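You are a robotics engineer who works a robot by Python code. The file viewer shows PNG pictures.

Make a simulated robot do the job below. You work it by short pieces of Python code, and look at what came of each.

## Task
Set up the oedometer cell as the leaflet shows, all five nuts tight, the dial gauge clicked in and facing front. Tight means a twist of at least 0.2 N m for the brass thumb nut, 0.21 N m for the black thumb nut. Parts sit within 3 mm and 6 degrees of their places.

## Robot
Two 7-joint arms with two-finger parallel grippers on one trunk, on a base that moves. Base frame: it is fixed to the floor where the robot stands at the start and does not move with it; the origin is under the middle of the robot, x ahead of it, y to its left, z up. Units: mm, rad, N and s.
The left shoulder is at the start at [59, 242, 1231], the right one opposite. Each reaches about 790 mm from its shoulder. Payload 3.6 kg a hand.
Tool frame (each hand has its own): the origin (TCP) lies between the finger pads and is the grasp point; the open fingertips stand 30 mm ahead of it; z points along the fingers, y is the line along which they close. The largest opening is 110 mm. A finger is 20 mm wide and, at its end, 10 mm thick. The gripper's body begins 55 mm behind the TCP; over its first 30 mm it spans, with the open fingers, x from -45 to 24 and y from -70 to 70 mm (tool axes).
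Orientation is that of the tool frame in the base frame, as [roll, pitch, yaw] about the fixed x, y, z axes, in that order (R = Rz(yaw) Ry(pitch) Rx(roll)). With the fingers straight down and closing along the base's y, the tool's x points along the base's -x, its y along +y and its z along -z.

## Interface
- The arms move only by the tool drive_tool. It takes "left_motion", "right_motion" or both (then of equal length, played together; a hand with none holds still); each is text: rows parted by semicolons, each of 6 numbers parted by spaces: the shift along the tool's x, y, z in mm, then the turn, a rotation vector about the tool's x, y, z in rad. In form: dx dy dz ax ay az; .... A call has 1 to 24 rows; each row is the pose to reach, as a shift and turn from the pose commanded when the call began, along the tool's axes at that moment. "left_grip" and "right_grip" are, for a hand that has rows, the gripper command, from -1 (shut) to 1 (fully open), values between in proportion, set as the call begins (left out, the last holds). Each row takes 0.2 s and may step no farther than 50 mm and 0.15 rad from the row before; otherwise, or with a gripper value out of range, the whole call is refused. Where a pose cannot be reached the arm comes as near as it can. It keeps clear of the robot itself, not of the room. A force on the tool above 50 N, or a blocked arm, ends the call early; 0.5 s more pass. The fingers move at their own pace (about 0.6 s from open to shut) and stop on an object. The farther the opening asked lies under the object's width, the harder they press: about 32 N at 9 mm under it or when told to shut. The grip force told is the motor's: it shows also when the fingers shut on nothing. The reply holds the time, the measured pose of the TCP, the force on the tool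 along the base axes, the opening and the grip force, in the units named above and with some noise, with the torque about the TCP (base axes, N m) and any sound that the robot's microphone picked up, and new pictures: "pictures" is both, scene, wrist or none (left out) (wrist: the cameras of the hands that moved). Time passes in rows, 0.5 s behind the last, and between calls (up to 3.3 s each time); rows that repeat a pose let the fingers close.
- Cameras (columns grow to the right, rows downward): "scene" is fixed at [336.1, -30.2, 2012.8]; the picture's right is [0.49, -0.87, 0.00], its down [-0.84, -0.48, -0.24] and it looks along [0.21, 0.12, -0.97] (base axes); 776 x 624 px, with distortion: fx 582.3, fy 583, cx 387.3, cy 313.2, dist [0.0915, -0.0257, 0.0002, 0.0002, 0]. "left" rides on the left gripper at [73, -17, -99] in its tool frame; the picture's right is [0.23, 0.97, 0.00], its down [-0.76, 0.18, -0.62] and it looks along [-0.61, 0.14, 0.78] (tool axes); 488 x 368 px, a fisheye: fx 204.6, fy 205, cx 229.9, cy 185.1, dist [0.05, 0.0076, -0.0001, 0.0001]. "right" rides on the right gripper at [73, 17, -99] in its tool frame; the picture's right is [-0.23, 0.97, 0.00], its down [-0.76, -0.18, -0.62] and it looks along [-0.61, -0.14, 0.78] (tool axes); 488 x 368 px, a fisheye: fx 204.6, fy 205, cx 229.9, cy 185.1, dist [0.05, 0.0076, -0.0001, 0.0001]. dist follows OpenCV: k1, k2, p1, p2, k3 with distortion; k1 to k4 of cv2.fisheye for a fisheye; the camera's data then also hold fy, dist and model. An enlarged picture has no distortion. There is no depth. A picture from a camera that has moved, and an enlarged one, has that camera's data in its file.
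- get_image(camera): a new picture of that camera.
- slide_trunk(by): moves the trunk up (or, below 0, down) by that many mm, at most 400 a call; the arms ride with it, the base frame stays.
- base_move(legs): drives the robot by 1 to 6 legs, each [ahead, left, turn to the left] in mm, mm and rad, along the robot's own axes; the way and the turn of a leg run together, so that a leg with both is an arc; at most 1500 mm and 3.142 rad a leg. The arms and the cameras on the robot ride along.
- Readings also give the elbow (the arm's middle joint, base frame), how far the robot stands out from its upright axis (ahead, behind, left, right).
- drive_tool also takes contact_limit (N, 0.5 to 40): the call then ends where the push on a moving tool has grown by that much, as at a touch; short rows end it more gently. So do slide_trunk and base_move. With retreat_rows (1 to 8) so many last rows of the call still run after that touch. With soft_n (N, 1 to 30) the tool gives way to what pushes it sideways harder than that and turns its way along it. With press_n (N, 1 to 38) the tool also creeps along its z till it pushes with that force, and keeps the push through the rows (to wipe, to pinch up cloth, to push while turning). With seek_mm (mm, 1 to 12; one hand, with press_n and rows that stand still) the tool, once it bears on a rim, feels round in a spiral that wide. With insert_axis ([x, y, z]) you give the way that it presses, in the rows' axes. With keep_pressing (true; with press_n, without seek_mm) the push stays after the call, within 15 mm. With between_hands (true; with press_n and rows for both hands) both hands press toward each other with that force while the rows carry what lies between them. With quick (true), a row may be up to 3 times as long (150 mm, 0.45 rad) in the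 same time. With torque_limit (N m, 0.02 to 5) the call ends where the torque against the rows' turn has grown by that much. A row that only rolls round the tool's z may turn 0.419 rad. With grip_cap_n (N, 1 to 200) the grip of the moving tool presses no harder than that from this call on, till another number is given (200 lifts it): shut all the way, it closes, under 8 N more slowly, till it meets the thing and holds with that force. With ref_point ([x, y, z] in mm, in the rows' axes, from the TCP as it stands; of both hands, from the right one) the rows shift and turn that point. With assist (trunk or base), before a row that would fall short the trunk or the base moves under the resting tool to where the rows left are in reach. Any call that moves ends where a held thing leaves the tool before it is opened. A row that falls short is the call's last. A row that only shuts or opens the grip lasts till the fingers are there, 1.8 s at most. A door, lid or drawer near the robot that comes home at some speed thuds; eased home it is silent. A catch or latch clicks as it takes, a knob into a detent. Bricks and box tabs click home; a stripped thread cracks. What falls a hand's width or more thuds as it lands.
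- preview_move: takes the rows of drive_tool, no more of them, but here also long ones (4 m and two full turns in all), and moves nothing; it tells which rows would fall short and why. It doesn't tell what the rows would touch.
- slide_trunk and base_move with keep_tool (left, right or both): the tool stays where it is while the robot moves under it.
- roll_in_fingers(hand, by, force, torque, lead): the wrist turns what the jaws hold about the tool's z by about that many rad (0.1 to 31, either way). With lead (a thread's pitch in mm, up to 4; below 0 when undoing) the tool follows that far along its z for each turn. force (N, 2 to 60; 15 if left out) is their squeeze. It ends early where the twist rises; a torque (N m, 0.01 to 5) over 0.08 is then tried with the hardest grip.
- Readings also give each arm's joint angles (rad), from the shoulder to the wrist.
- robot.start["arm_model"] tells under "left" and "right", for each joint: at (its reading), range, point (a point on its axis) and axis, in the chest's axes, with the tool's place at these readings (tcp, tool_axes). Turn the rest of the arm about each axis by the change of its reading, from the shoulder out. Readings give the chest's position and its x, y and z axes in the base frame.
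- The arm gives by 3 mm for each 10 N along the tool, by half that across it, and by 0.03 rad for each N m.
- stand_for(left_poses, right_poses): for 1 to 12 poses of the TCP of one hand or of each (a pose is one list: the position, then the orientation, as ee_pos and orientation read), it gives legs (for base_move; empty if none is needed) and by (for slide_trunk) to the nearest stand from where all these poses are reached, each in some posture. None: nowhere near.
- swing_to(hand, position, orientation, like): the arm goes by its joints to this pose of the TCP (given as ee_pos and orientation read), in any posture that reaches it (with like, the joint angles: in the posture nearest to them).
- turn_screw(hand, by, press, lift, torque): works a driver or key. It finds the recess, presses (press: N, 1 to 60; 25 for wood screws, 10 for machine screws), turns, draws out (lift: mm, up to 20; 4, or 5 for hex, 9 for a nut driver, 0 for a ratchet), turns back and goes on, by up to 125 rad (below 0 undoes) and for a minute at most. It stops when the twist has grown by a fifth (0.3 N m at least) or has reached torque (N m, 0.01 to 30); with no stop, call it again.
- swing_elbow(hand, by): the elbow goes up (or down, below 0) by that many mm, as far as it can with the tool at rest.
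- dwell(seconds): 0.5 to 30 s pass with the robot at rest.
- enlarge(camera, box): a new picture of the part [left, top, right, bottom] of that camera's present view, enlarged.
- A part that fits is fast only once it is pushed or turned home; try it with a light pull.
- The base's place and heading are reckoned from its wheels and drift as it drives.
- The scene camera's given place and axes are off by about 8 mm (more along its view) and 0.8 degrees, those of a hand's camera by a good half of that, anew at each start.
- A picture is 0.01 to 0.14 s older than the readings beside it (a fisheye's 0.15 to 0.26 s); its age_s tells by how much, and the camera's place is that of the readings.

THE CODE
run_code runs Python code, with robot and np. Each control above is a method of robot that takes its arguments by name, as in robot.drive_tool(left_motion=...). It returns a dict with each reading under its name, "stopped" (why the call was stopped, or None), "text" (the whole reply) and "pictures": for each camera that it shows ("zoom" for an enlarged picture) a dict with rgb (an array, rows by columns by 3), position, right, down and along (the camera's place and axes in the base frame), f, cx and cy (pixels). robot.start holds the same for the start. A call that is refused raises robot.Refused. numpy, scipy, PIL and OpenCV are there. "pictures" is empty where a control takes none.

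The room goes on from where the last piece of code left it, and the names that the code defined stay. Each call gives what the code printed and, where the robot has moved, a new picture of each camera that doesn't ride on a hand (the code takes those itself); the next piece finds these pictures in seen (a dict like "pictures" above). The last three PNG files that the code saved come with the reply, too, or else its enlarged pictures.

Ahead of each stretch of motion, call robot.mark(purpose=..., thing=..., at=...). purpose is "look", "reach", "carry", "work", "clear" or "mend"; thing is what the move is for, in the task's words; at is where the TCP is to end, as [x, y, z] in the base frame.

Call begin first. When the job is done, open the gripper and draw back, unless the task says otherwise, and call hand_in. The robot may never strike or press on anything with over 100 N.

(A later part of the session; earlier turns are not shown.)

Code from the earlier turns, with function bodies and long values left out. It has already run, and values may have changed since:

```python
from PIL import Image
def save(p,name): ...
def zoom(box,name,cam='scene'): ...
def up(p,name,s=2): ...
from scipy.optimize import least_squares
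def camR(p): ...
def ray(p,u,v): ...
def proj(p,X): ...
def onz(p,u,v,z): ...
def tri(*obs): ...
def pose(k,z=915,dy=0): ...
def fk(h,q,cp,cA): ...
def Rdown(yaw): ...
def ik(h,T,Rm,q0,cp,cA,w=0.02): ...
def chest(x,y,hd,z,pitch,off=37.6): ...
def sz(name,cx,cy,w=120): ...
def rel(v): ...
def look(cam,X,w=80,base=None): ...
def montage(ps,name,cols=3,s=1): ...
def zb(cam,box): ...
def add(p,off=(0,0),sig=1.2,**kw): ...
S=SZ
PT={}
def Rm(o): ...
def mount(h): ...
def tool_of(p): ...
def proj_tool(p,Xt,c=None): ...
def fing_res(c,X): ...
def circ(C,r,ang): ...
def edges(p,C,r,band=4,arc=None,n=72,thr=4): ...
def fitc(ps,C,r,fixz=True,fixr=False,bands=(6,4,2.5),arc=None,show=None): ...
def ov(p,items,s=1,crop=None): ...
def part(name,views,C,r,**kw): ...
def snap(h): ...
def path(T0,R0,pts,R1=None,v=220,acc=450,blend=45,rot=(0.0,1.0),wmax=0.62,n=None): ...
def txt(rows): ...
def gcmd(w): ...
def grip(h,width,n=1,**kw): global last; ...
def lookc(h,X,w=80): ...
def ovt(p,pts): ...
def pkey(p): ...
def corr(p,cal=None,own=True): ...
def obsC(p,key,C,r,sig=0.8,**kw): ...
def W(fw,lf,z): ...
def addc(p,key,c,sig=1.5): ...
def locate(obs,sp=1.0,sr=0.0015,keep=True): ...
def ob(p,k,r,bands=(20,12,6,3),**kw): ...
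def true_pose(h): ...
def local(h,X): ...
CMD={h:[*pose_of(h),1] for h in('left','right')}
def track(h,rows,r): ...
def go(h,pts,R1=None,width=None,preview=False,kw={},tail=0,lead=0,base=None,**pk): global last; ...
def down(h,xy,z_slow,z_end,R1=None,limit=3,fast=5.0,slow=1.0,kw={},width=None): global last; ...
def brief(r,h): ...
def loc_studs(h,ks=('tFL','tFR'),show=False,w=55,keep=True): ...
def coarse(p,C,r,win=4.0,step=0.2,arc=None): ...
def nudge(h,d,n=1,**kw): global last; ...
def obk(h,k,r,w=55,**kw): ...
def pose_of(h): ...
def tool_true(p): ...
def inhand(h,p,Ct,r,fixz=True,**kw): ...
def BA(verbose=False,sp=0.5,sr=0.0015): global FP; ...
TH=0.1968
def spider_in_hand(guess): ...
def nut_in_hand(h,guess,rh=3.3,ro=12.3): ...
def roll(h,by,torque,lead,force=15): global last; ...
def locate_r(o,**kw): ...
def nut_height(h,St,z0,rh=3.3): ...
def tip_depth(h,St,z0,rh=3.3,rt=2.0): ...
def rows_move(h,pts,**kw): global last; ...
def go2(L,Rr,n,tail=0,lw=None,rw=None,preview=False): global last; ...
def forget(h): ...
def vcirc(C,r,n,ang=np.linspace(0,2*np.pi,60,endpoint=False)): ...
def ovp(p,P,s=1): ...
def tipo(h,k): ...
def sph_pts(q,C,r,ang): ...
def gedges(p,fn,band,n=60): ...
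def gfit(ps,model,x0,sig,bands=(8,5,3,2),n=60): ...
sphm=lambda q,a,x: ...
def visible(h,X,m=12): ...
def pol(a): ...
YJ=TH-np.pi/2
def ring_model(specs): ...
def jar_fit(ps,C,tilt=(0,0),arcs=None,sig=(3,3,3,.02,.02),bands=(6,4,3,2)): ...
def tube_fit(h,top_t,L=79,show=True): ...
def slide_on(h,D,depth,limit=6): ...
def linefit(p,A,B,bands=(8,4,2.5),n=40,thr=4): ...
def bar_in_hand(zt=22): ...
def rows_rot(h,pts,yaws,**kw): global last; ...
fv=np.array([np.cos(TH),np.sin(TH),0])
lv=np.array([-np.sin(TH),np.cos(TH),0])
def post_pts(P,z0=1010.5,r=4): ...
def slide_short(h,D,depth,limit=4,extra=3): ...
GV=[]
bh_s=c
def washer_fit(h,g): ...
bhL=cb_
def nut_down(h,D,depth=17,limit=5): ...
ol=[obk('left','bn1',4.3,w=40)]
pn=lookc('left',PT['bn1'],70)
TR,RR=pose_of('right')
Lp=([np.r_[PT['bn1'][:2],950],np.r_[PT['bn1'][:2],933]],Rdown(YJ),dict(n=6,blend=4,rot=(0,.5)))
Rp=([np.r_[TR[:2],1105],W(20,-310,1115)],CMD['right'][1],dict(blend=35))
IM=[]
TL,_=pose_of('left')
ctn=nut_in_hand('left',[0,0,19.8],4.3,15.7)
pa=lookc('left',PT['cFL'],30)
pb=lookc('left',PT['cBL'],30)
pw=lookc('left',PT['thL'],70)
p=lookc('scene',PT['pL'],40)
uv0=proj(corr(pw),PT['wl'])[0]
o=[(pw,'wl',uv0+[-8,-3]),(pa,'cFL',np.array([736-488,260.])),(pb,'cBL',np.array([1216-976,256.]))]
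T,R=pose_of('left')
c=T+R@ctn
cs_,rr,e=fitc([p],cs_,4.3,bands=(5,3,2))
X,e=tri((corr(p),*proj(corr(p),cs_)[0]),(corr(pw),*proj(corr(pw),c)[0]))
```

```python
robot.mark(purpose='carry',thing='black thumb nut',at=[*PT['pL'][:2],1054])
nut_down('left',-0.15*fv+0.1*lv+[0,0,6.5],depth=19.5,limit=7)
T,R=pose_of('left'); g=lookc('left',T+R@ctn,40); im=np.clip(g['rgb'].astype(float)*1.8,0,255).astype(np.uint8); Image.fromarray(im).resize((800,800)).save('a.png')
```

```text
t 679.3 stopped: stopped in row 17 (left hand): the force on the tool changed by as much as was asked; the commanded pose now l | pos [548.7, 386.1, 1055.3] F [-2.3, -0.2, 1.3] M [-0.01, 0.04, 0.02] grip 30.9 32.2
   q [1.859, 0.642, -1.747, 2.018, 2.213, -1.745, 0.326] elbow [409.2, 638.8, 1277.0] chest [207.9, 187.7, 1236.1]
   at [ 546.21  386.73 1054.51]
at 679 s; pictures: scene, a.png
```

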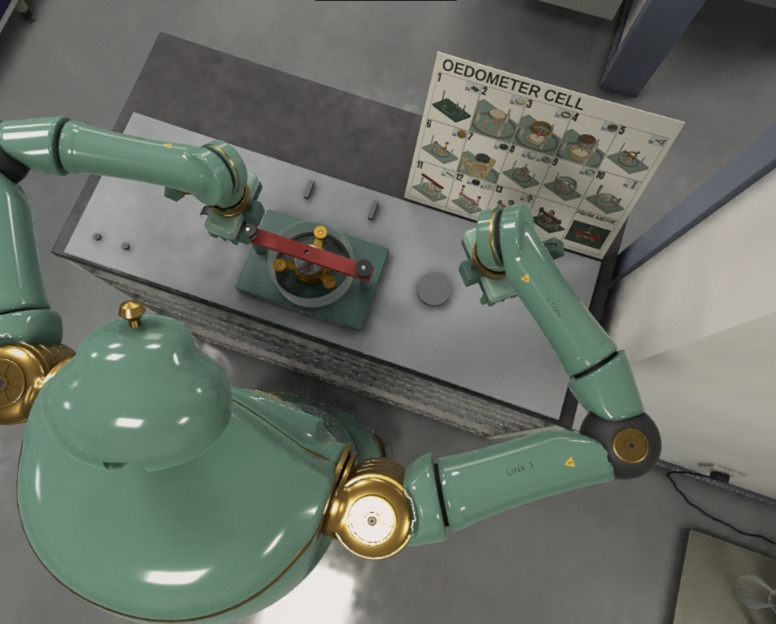

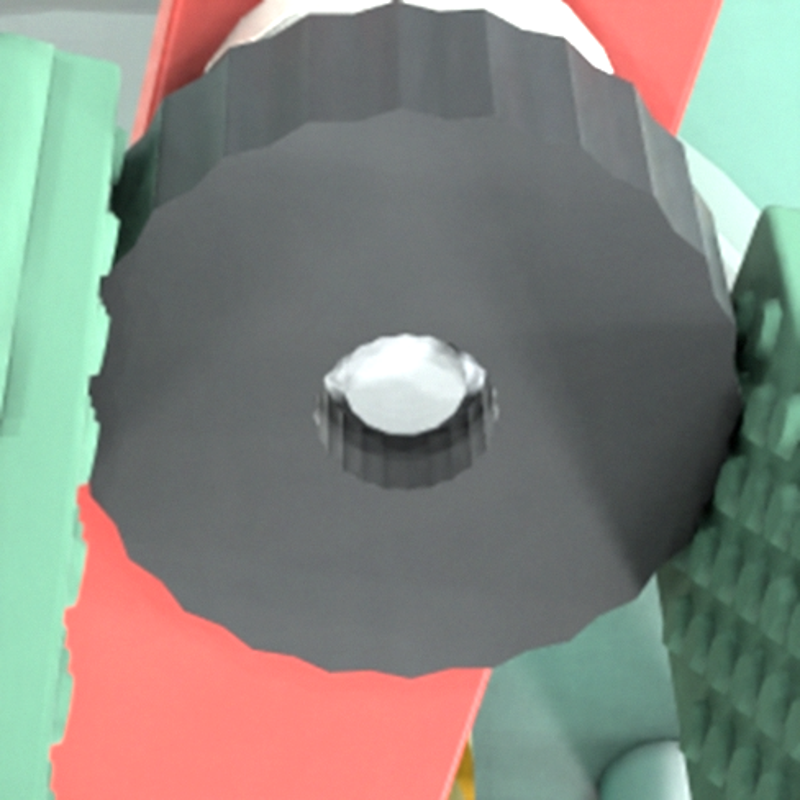

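```python
robot.mark(purpose='work',thing='black thumb nut',at=[*PT['pL'][:2],1050])
r=roll('left',31,0.30,1.25,force=22)
if r['stopped'] is None: r=roll('left',15,0.30,1.25,force=22)
g=lookc('left',PT['pL'],70); im=np.clip(g['rgb'].astype(float)*1.5,0,255).astype(np.uint8); Image.fromarray(im).resize((800,800)).save('a.png'); up(snap('left'),'b.png')
```

```text
t 738.0 stopped:  | pos [547.9, 386.4, 1049.4] F [0.2, -0.6, 0.6] M [0.02, 0.03, 0.03] grip 48.0 0.0
   q [1.37, 0.613, -1.19, 2.026, 2.299, -2.344, -3.028] elbow [407.4, 633.0, 1165.9] chest [208.3, 187.8, 1236.1]
   > left_mean force: [-0.62, -0.24, -0.4]
   > fingers rolled: 19.373
   > strokes: 7
   at [ 546.76  388.51 1050.78] yaw-TH [-0.01  0.    1.03]
t 772.3 stopped: the twist at the wrist rose to the torque asked for | pos [548.2, 390.2, 1049.3] F [0.4, 0.9, 0.1] M [-0.02, -0.03, 0.02] grip 48.0 0.1
   q [1.552, 0.654, -1.407, 2.021, 2.231, -2.079, -2.253] elbow [410.4, 642.3, 1205.6] chest [208.3, 187.7, 1236.1]
   > left_mean force: [-0.06, -0.36, 0.06]
   > fingers rolled: 5.672
   > strokes: 4
   > stopped: the twist at the wrist rose to the torque asked for
   at [ 546.63  387.96 1049.17] yaw-TH [-0.01  0.01  1.96]
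at 772 s; pictures: scene, a.png, b.png
```

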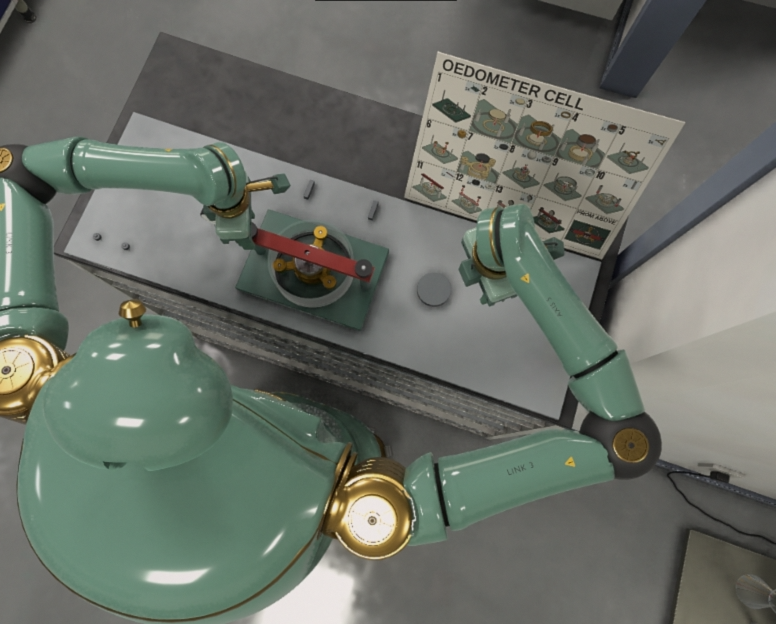

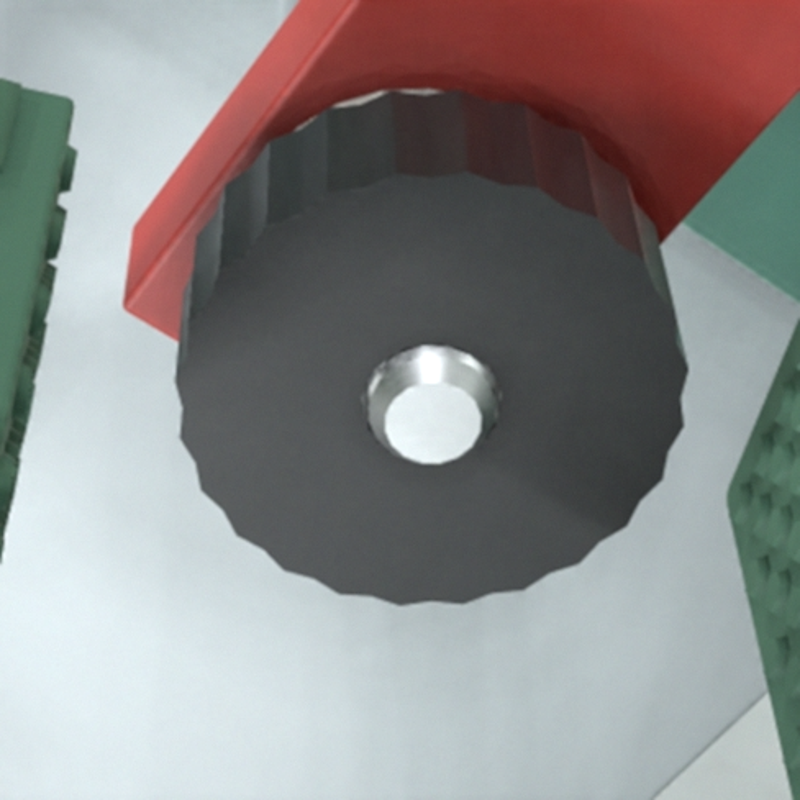

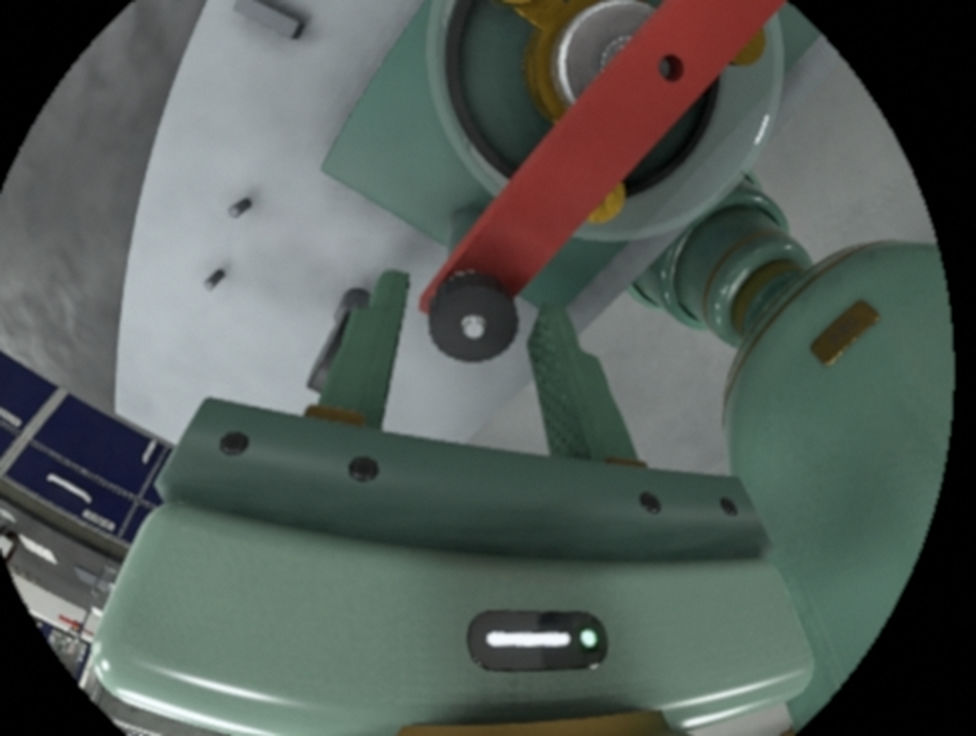

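```python
YG=TH-np.pi
TL,_=pose_of('left'); Gx=W(23,205,1035)
pts=[np.r_[TL[:2],1100],np.r_[Gx[:2],1090],Gx]
go('left',pts,Rdown(YG),blend=[25,40],rot=(0.15,0.9),n=12,tail=2,preview=True)
robot.mark(purpose='reach',thing='dial gauge',at=list(Gx))
go('left',pts,Rdown(YG),width=72,blend=[25,40],rot=(0.15,0.9),n=12,tail=2)
up(snap('left'),'a.png'); pgh=lookc('left',W(23,205,950),130); up(pgh,'b.png')
pgs=lookc('scene',W(23,205,950),70); montage([pgs,S['gauge']],'c.png',2)
```

```text
14 rows every row is in reach
Traceback (most recent call last):
  File "code143", line 6, in <module>
    go('left',pts,Rdown(YG),width=72,blend=[25,40],rot=(0.15,0.9),n=12,tail=2)
    ~~^^^^^^^^^^^^^^^^^^^^^^^^^^^^^^^^^^^^^^^^^^^^^^^^^^^^^^^^^^^^^^^^^^^^^^^^
  File "code35", line 44, in go
    last=r=robot.drive_tool(**a,**kw); brief(r,h); track(h,rows,r)
           ~~~~~~~~~~~~~~~~^^^^^^^^^^
Refused: row 4 steps farther than a row can; nothing moved
at 772 s; pictures: scene
```

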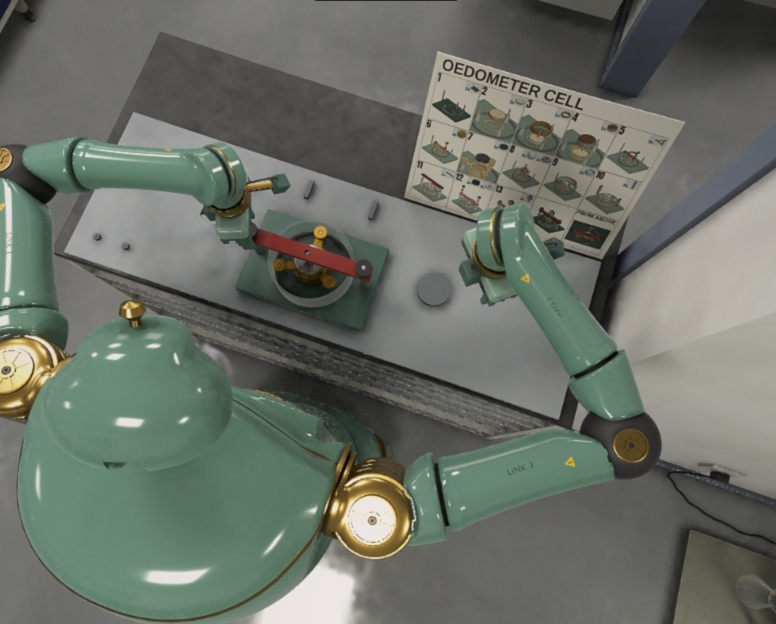

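```python
go('left',pts,Rdown(YG),width=72,blend=[25,40],rot=(0.05,0.95),n=13,tail=2)
up(snap('left'),'a.png'); pgh=lookc('left',W(23,205,950),130); up(pgh,'b.png')
pgs=lookc('scene',W(23,205,950),70); montage([pgs,S['gauge']],'c.png',2)
```

```text
t 775.4 stopped:  | pos [554.4, 485.8, 1033.7] F [-0.2, 0.3, 0.7] M [0.0, 0.03, -0.02] grip 72.1 0.1
   q [1.663, 0.904, -1.585, 1.981, 2.161, -1.887, -1.454] elbow [347.4, 689.7, 1230.2] chest [208.2, 187.9, 1236.1]
   > left_mean force: [0.15, 0.34, -0.07]
   15 rows; at [ 552.76  486.85 1033.9 ] err [ 0.48  0.93 -1.1 ] rot err mrad [-2.98  4.51 -1.4 ] meas-cmd [ 0.24  0.46 -0.55]
at 775 s; pictures: scene, a.png, b.png, c.png
```

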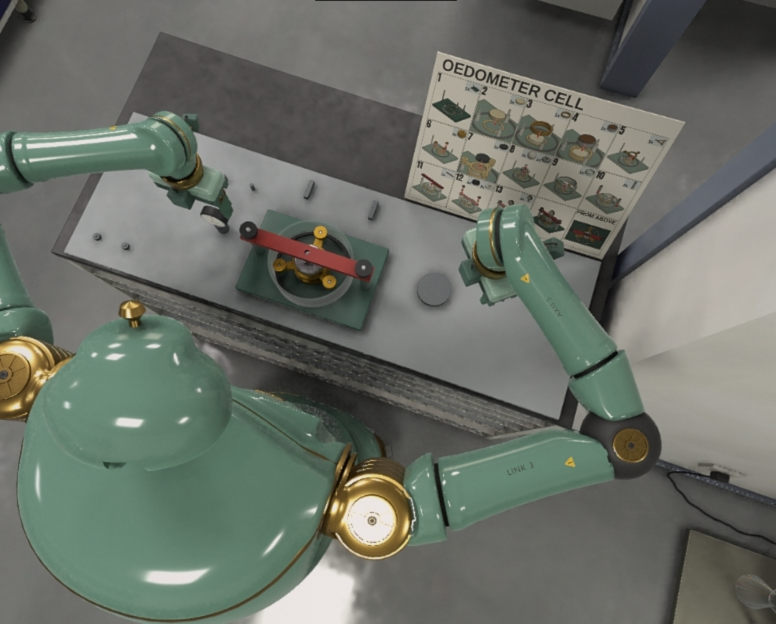

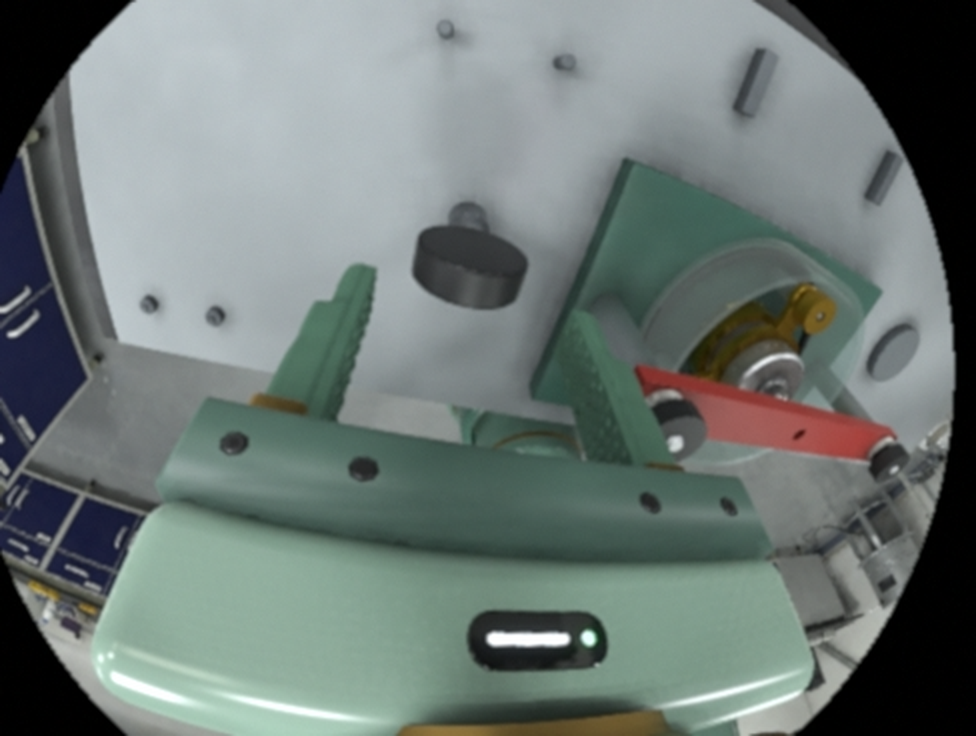

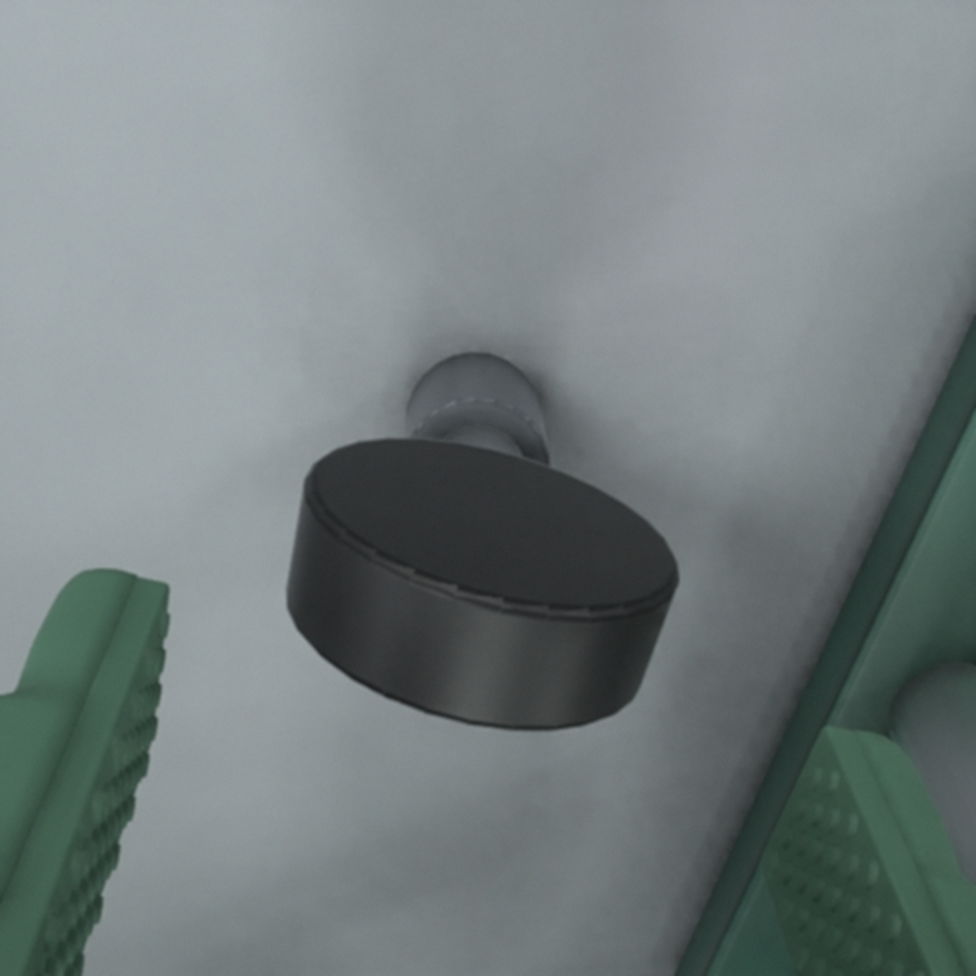

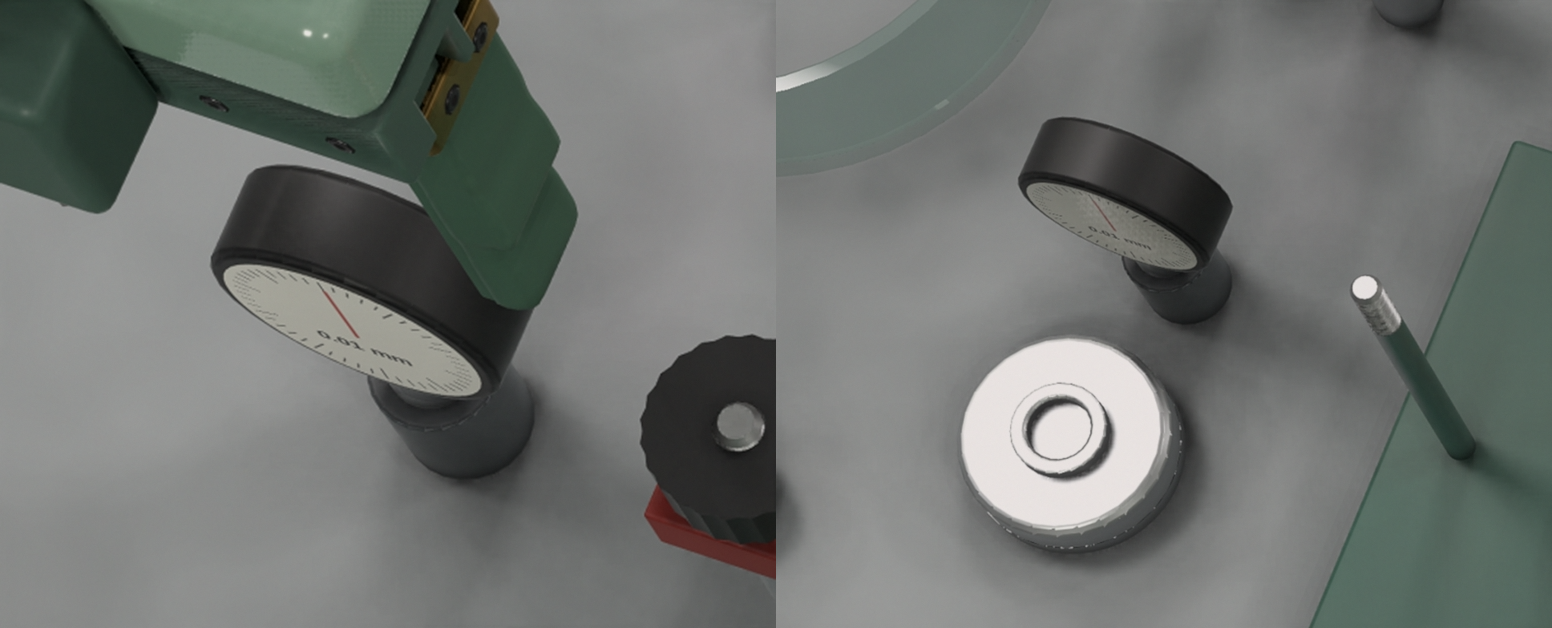

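```python
IM=[]
o=[tipo('left','tB'),obk('left','pL',3.0,w=30,fixr=True)]
pb=lookc('left',PT['cBL'],30); IM.append(ovp(pb,[PT['cBL']]))
locate(o,keep=False); IM.append(ovp(pb,[PT['cBL']]))
montage(IM,'a.png',2)
def disc(x,side,R=None,ang=None):
    C=np.array(x[:3]); ph=x[3]; n=np.array([np.cos(ph),np.sin(ph),0]); t=np.array([-np.sin(ph),np.cos(ph),0])
    if len(x)>6: 
        n=n+np.array([0,0,x[6]]); 
    u=np.cross(n,t); u/=np.linalg.norm(u)
    ang=np.linspace(0,2*np.pi,48,endpoint=False) if ang is None else ang; R=x[4] if R is None else R
    return C+side*x[5]/2*n+R*(np.cos(ang)[:,None]*u+np.sin(ang)[:,None]*t)
xg=np.r_[W(23,205,962),TH,26,18]
montage([ovp(p,np.vstack([disc(xg,1),disc(xg,-1)])) for p in(pgh,GV[0],pgs)],'b.png',3)
```

```text
tB [-2.04 -0.01  0.  ] 2.0 0.0
   pL [-2.12  0.01  0.  ] 3.0 0.02
  locate [ 1.76 -0.29 -0.21] [ 0.   -0.57  0.79] res mm [ 0.   -0.    0.01 -0.01]
at 775 s; pictures: a.png
```

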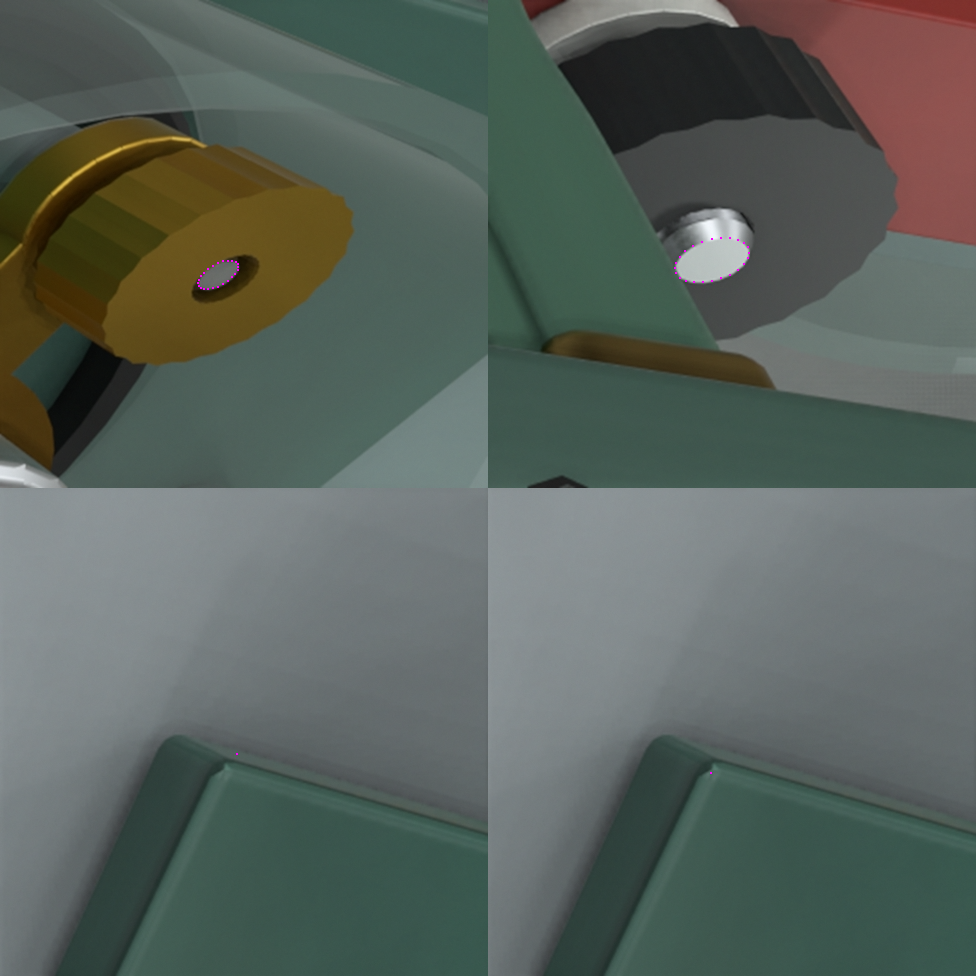

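```python
def gauge_fit(ps,x0,sig,bands=(12,8,5,3,2)):
    x=np.array(x0,float); x0=x.copy()
    for b in bands:
        E=[]
        for p in ps:
            q=corr(p); d=q['position']-x[:3]; n=np.array([np.cos(x[3]),np.sin(x[3]),0]); near=np.sign(d@n)
            for side in(1,-1):
                ang=np.linspace(0,2*np.pi,72,endpoint=False); P=disc(x,side,ang=ang); rad=P-disc(x,side,R=0,ang=ang); vis=((q['position']-P)*rad).sum(1)/np.linalg.norm(q['position']-P,axis=1)/x[4]
                sel=(vis<-0.1) if side==near else (vis>0.1)
                a,e,Nn=gedges(p,lambda q_,a_:disc(x,side,ang=a_),b,ang[sel]); E.append((q,side,a,e,Nn))
        s=least_squares(lambda y:np.r_[np.concatenate([((proj(q,disc(y,sd,ang=a))-e)*Nn).sum(1) for q,sd,a,e,Nn in E if len(a)]),(y-x0)/np.array(sig)],x,loss='cauchy',f_scale=1.0); x=s.x
    return x,round(float(np.median(np.abs(s.fun))),2)
Sg=S['gauge']; 
xg1,e=gauge_fit([pgh,GV[0],pgs],xg,[3,3,3,.1,2,2]); print(rel(xg1[:3]),xg1[3]-TH,xg1[4:],e)
hold=[circ(np.r_[xg1[:2],z],11,np.linspace(0,6.28,30)) for z in(898.4,928)]
ims=[ovp(p,np.vstack([disc(xg1,1),disc(xg1,-1)]+hold)) for p in(pgh,GV[0],pgs)]
montage(ims[:2],'g1.png',2,1.5); Image.fromarray(ims[2]).save('g2.png')
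```

```text
[ 24.58 204.79 961.1 ] -0.0009937216421476158 [25.19 17.2 ] 0.33
at 775 s; pictures: g1.png, g2.png
```

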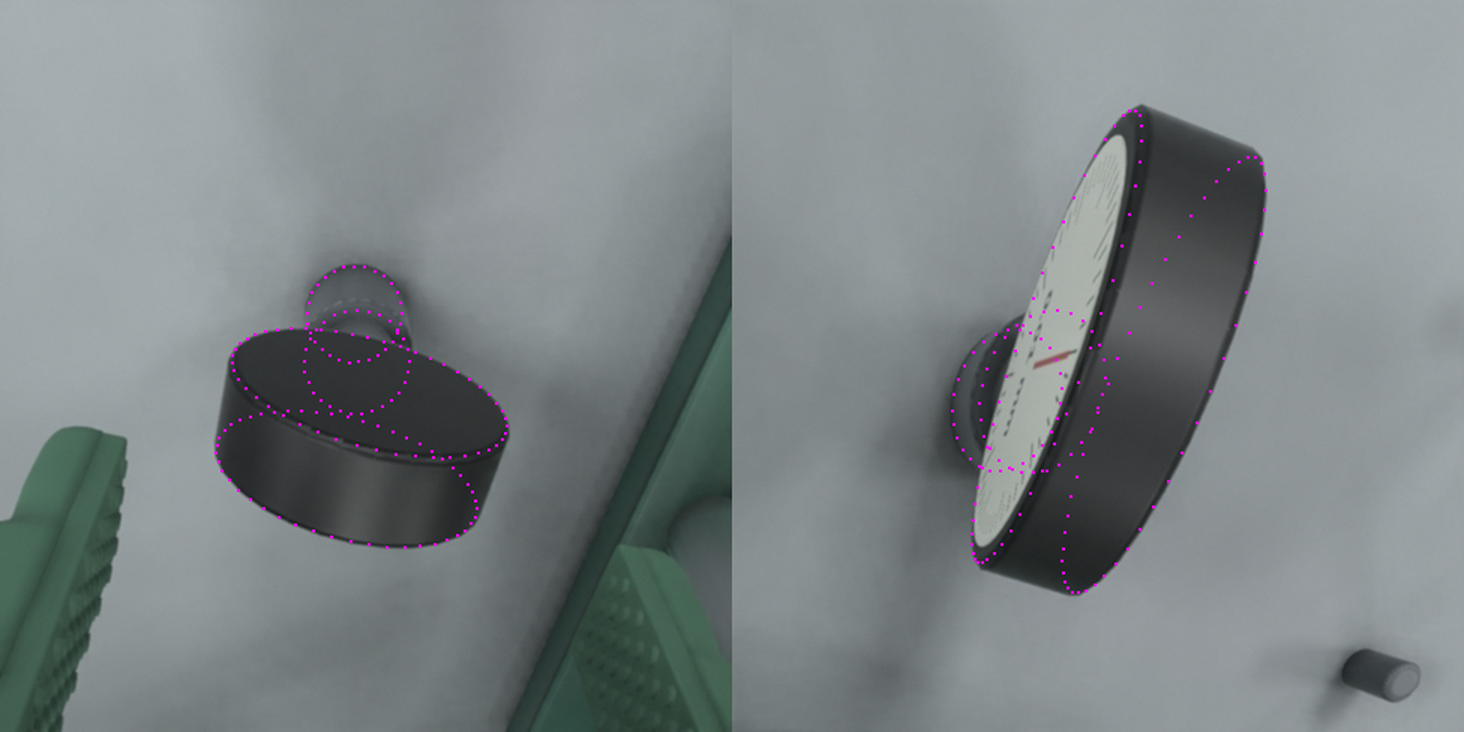

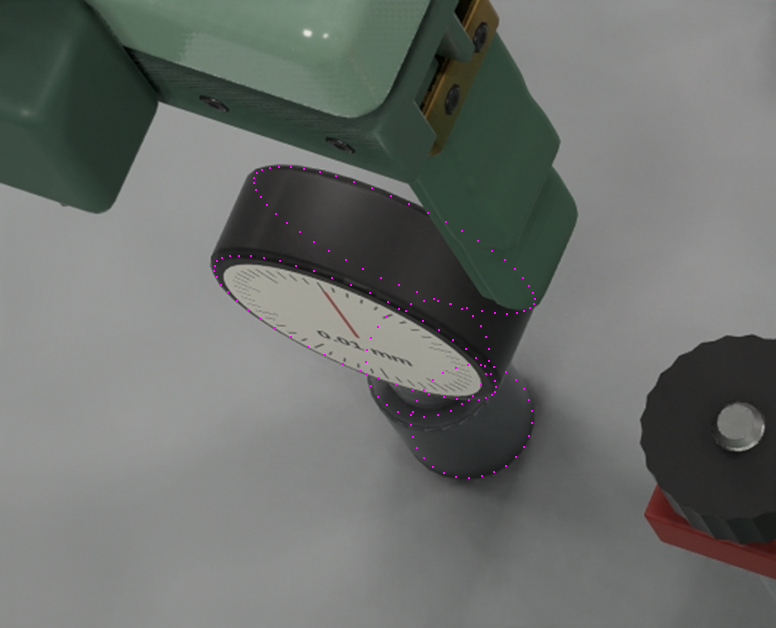

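```python
T,R=pose_of('left'); CMD['left']=[T,R,3]
tg=np.r_[xg1[:2],977]
robot.mark(purpose='reach',thing='dial gauge',at=list(tg))
go('left',[np.r_[tg[:2],1010],tg],Rdown(YG),blend=15,rot=(0,0.5),n=6,tail=2,base='cmd')
IM=[]
pb=lookc('left',PT['cBL'],30); o=[tipo('left','tB')] if visible('left',PT['tB']) else []
pg2=lookc('left',xg1[:3],150); IM.append(ovp(pb,[PT['cBL']])); IM.append(ovp(pg2,np.vstack([disc(xg1,1),disc(xg1,-1)]+hold)))
x2,e=gauge_fit([pg2],xg1,[3,3,.3,.1,.1,.1]); T,R=pose_of('left'); print('gauge in tool',R.T@(x2[:3]-T),x2[3:],e)
IM.append(ovp(pg2,np.vstack([disc(x2,1),disc(x2,-1)])))
montage(IM,'g1.png',2,1.2)
```

```text
t 777.1 stopped:  | pos [553.7, 485.9, 979.1] F [-0.4, 0.3, -0.1] M [0.0, 0.0, -0.03] grip 72.1 0.1
   q [1.52, 0.895, -1.59, 1.97, 1.976, -1.782, -1.499] elbow [355.1, 689.8, 1199.3] chest [208.3, 187.8, 1236.1]
   > left_mean force: [-0.07, -0.59, 0.01]
   8 rows; at [552.53 485.74 978.39] err [-1.34 -0.29  1.39] rot err mrad [ 2.45 -3.49 -2.12] meas-cmd [-1.   -0.22  1.04]
   tB [-2.53  0.55  0.  ] 2.0 0.0
gauge in tool [-0.9  -0.72 17.25] [ 0.2  25.28 17.11] 0.24
at 777 s; pictures: scene, g1.png
```

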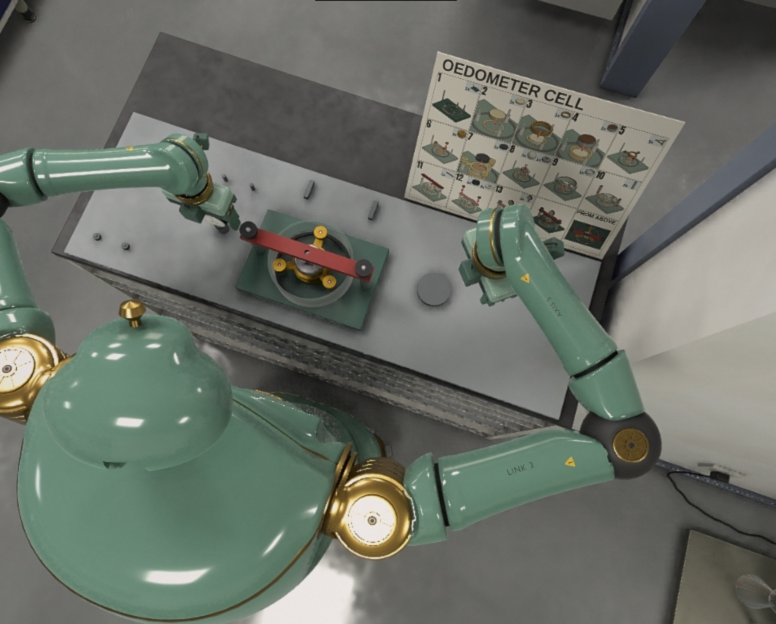

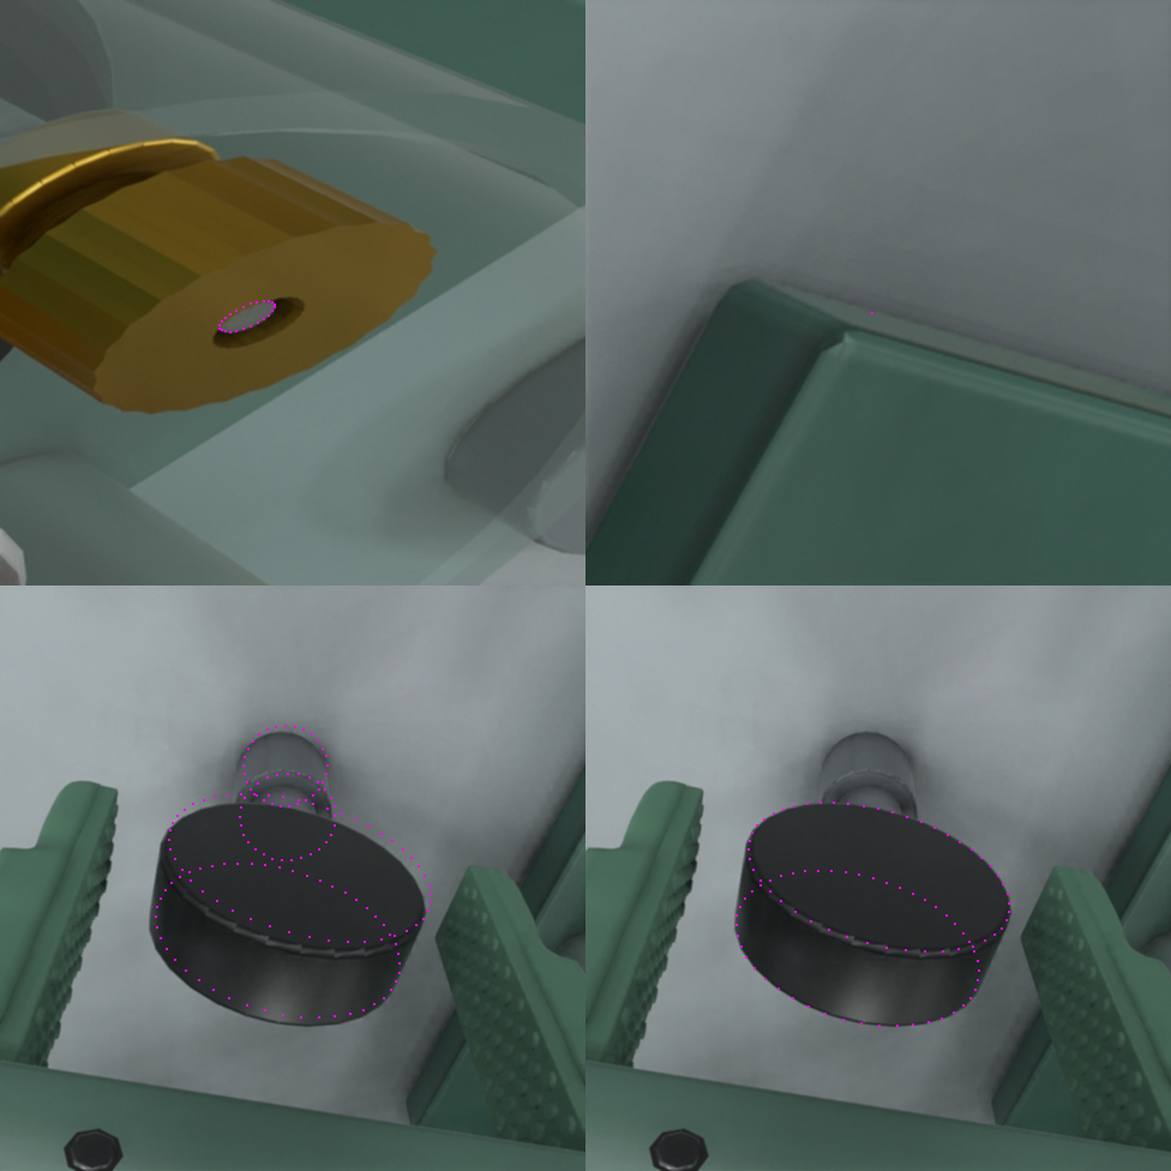

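```python
rows=np.array([[-0.5,-0.7,0.5,0,0,0]]*4)
last=r=robot.drive_tool(left_motion=txt(rows),left_grip=-1); brief(r,'left'); track('left',rows,r)
IM=[]
o=[tipo('left','tB')]; pb=lookc('left',PT['cBL'],30); pg3=lookc('left',xg1[:3],150)
x3,e=gauge_fit([pg3],x2,[3,3,.3,.1,.1,.1]); T,R=pose_of('left'); print('gauge in tool',R.T@(x3[:3]-T),x3[3:],e)
IM+=[ovp(pb,[PT['cBL']]),ovp(pg3,np.vstack([disc(x3,1),disc(x3,-1)])),lookc('left',np.r_[xg1[:2],920],50)]
montage(IM,'g1.png',2,1.2)
```

```text
t 778.3 stopped:  | pos [553.3, 486.3, 978.6] F [1.5, 0.6, 1.9] M [0.01, -0.05, 0.0] grip 51.0 32.2
   q [1.52, 0.897, -1.592, 1.972, 1.972, -1.784, -1.497] elbow [351.1, 689.2, 1198.4] chest [208.3, 187.9, 1236.1]
   > left_mean force: [1.11, 1.16, 1.53]
   tB [-1.28  0.46  0.  ] 2.0 0.0
gauge in tool [-0.14 -0.05 16.87] [ 0.2  25.36 17.03] 0.24
at 778 s; pictures: scene, g1.png
```

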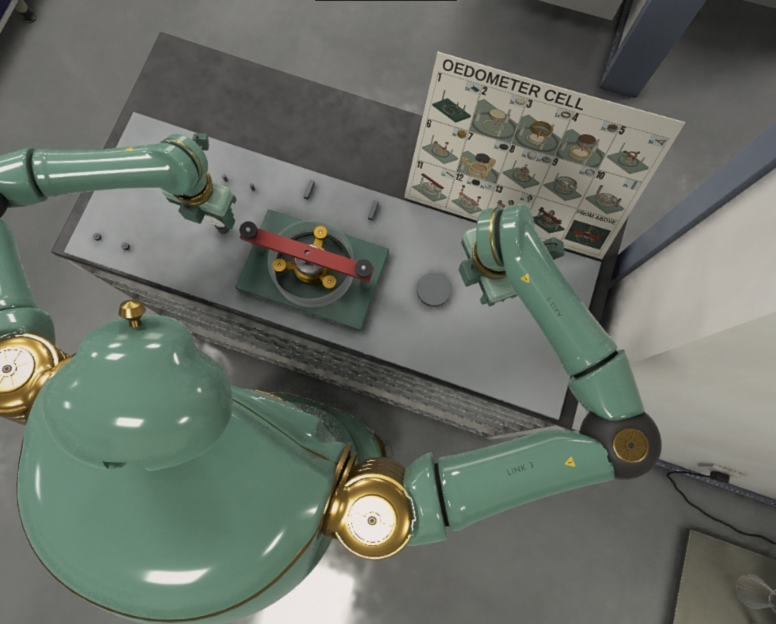

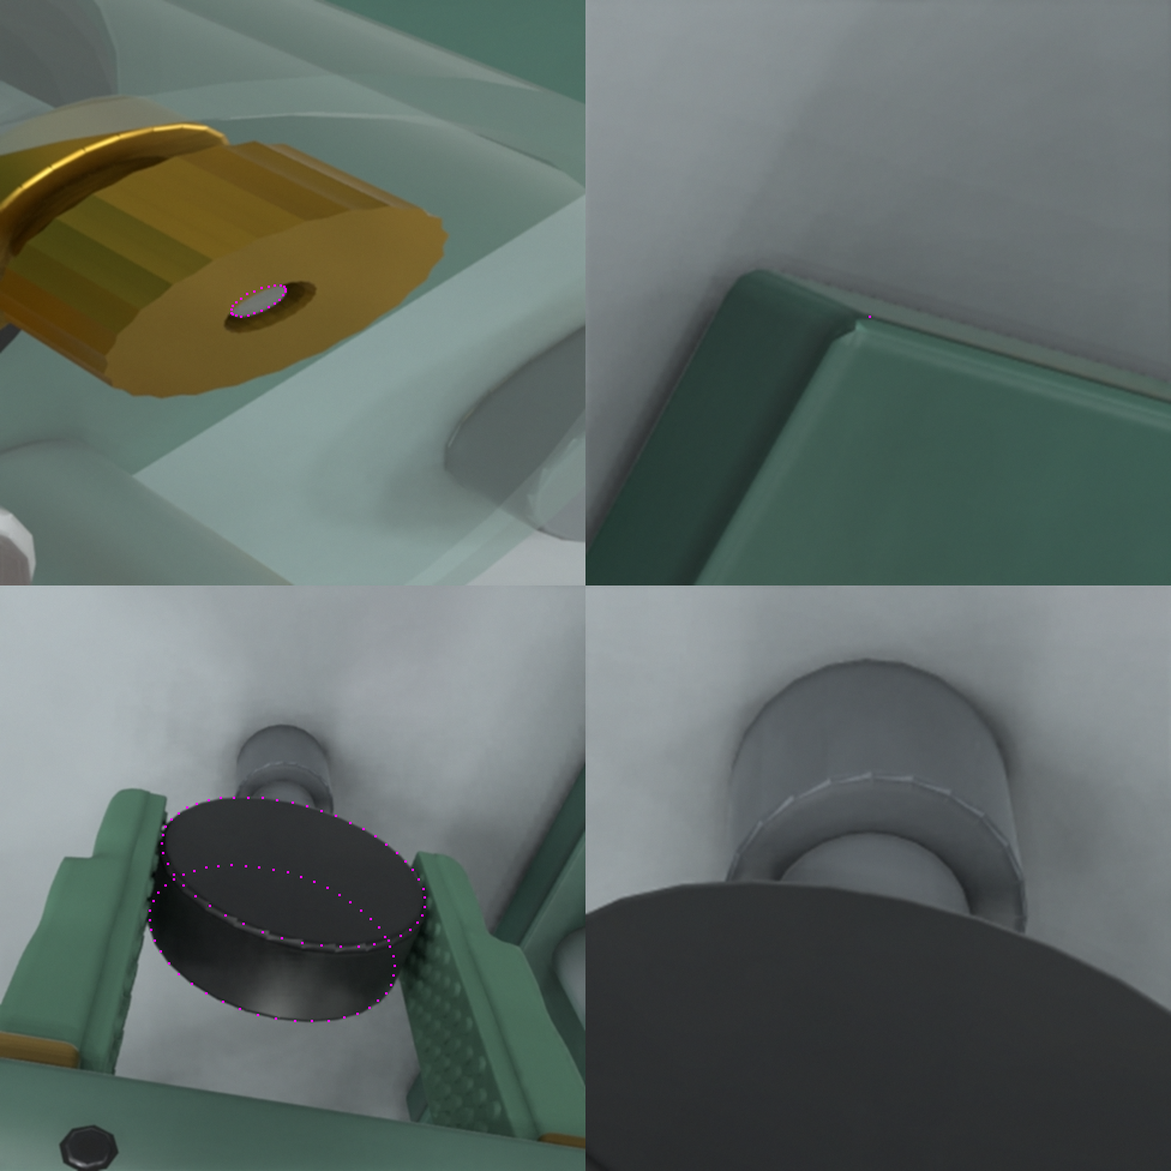

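```python
PT['bh']=np.r_[((bh_s+bhL)/2)[:2],1010.5]
TL,_=pose_of('left'); CMD['left'][0]=TL+[1.0,-0.3,0]; TL=CMD['left'][0]
Hv=np.r_[PT['bh'][:2],1095]
robot.mark(purpose='carry',thing='dial gauge',at=list(Hv))
go('left',[np.r_[TL[:2],1150],np.r_[Hv[:2],1145],Hv],Rdown(YG),blend=[70,42],rot=(0.3,0.9),v=170,acc=220,tail=2,base='cmd')
up(snap('left'),'a.png')
T,R=pose_of('left'); pk=lookc('left',PT['bh']+[0,0,12],56); up(pk,'b.png')
pgs=lookc('scene',PT['bh']+[0,0,20],60); save(pgs,'c.png')
```

```text
t 782.0 stopped:  | pos [569.7, 280.6, 1095.1] F [0.1, -0.2, -0.3] M [0.02, 0.03, -0.01] grip 51.0 32.2
   q [1.857, 0.309, -1.613, 1.81, 2.335, -1.876, -1.042] elbow [465.2, 552.1, 1290.1] chest [208.4, 187.7, 1236.1]
   > left_mean force: [0.13, 0.15, -1.01]
   18 rows; at [ 569.04  282.14 1093.12] err [-0.97  1.19 -1.88] rot err mrad [ 3.83 -2.42 -1.66] meas-cmd [-0.77  0.96 -1.51]
at 782 s; pictures: scene, a.png, b.png, c.png
```

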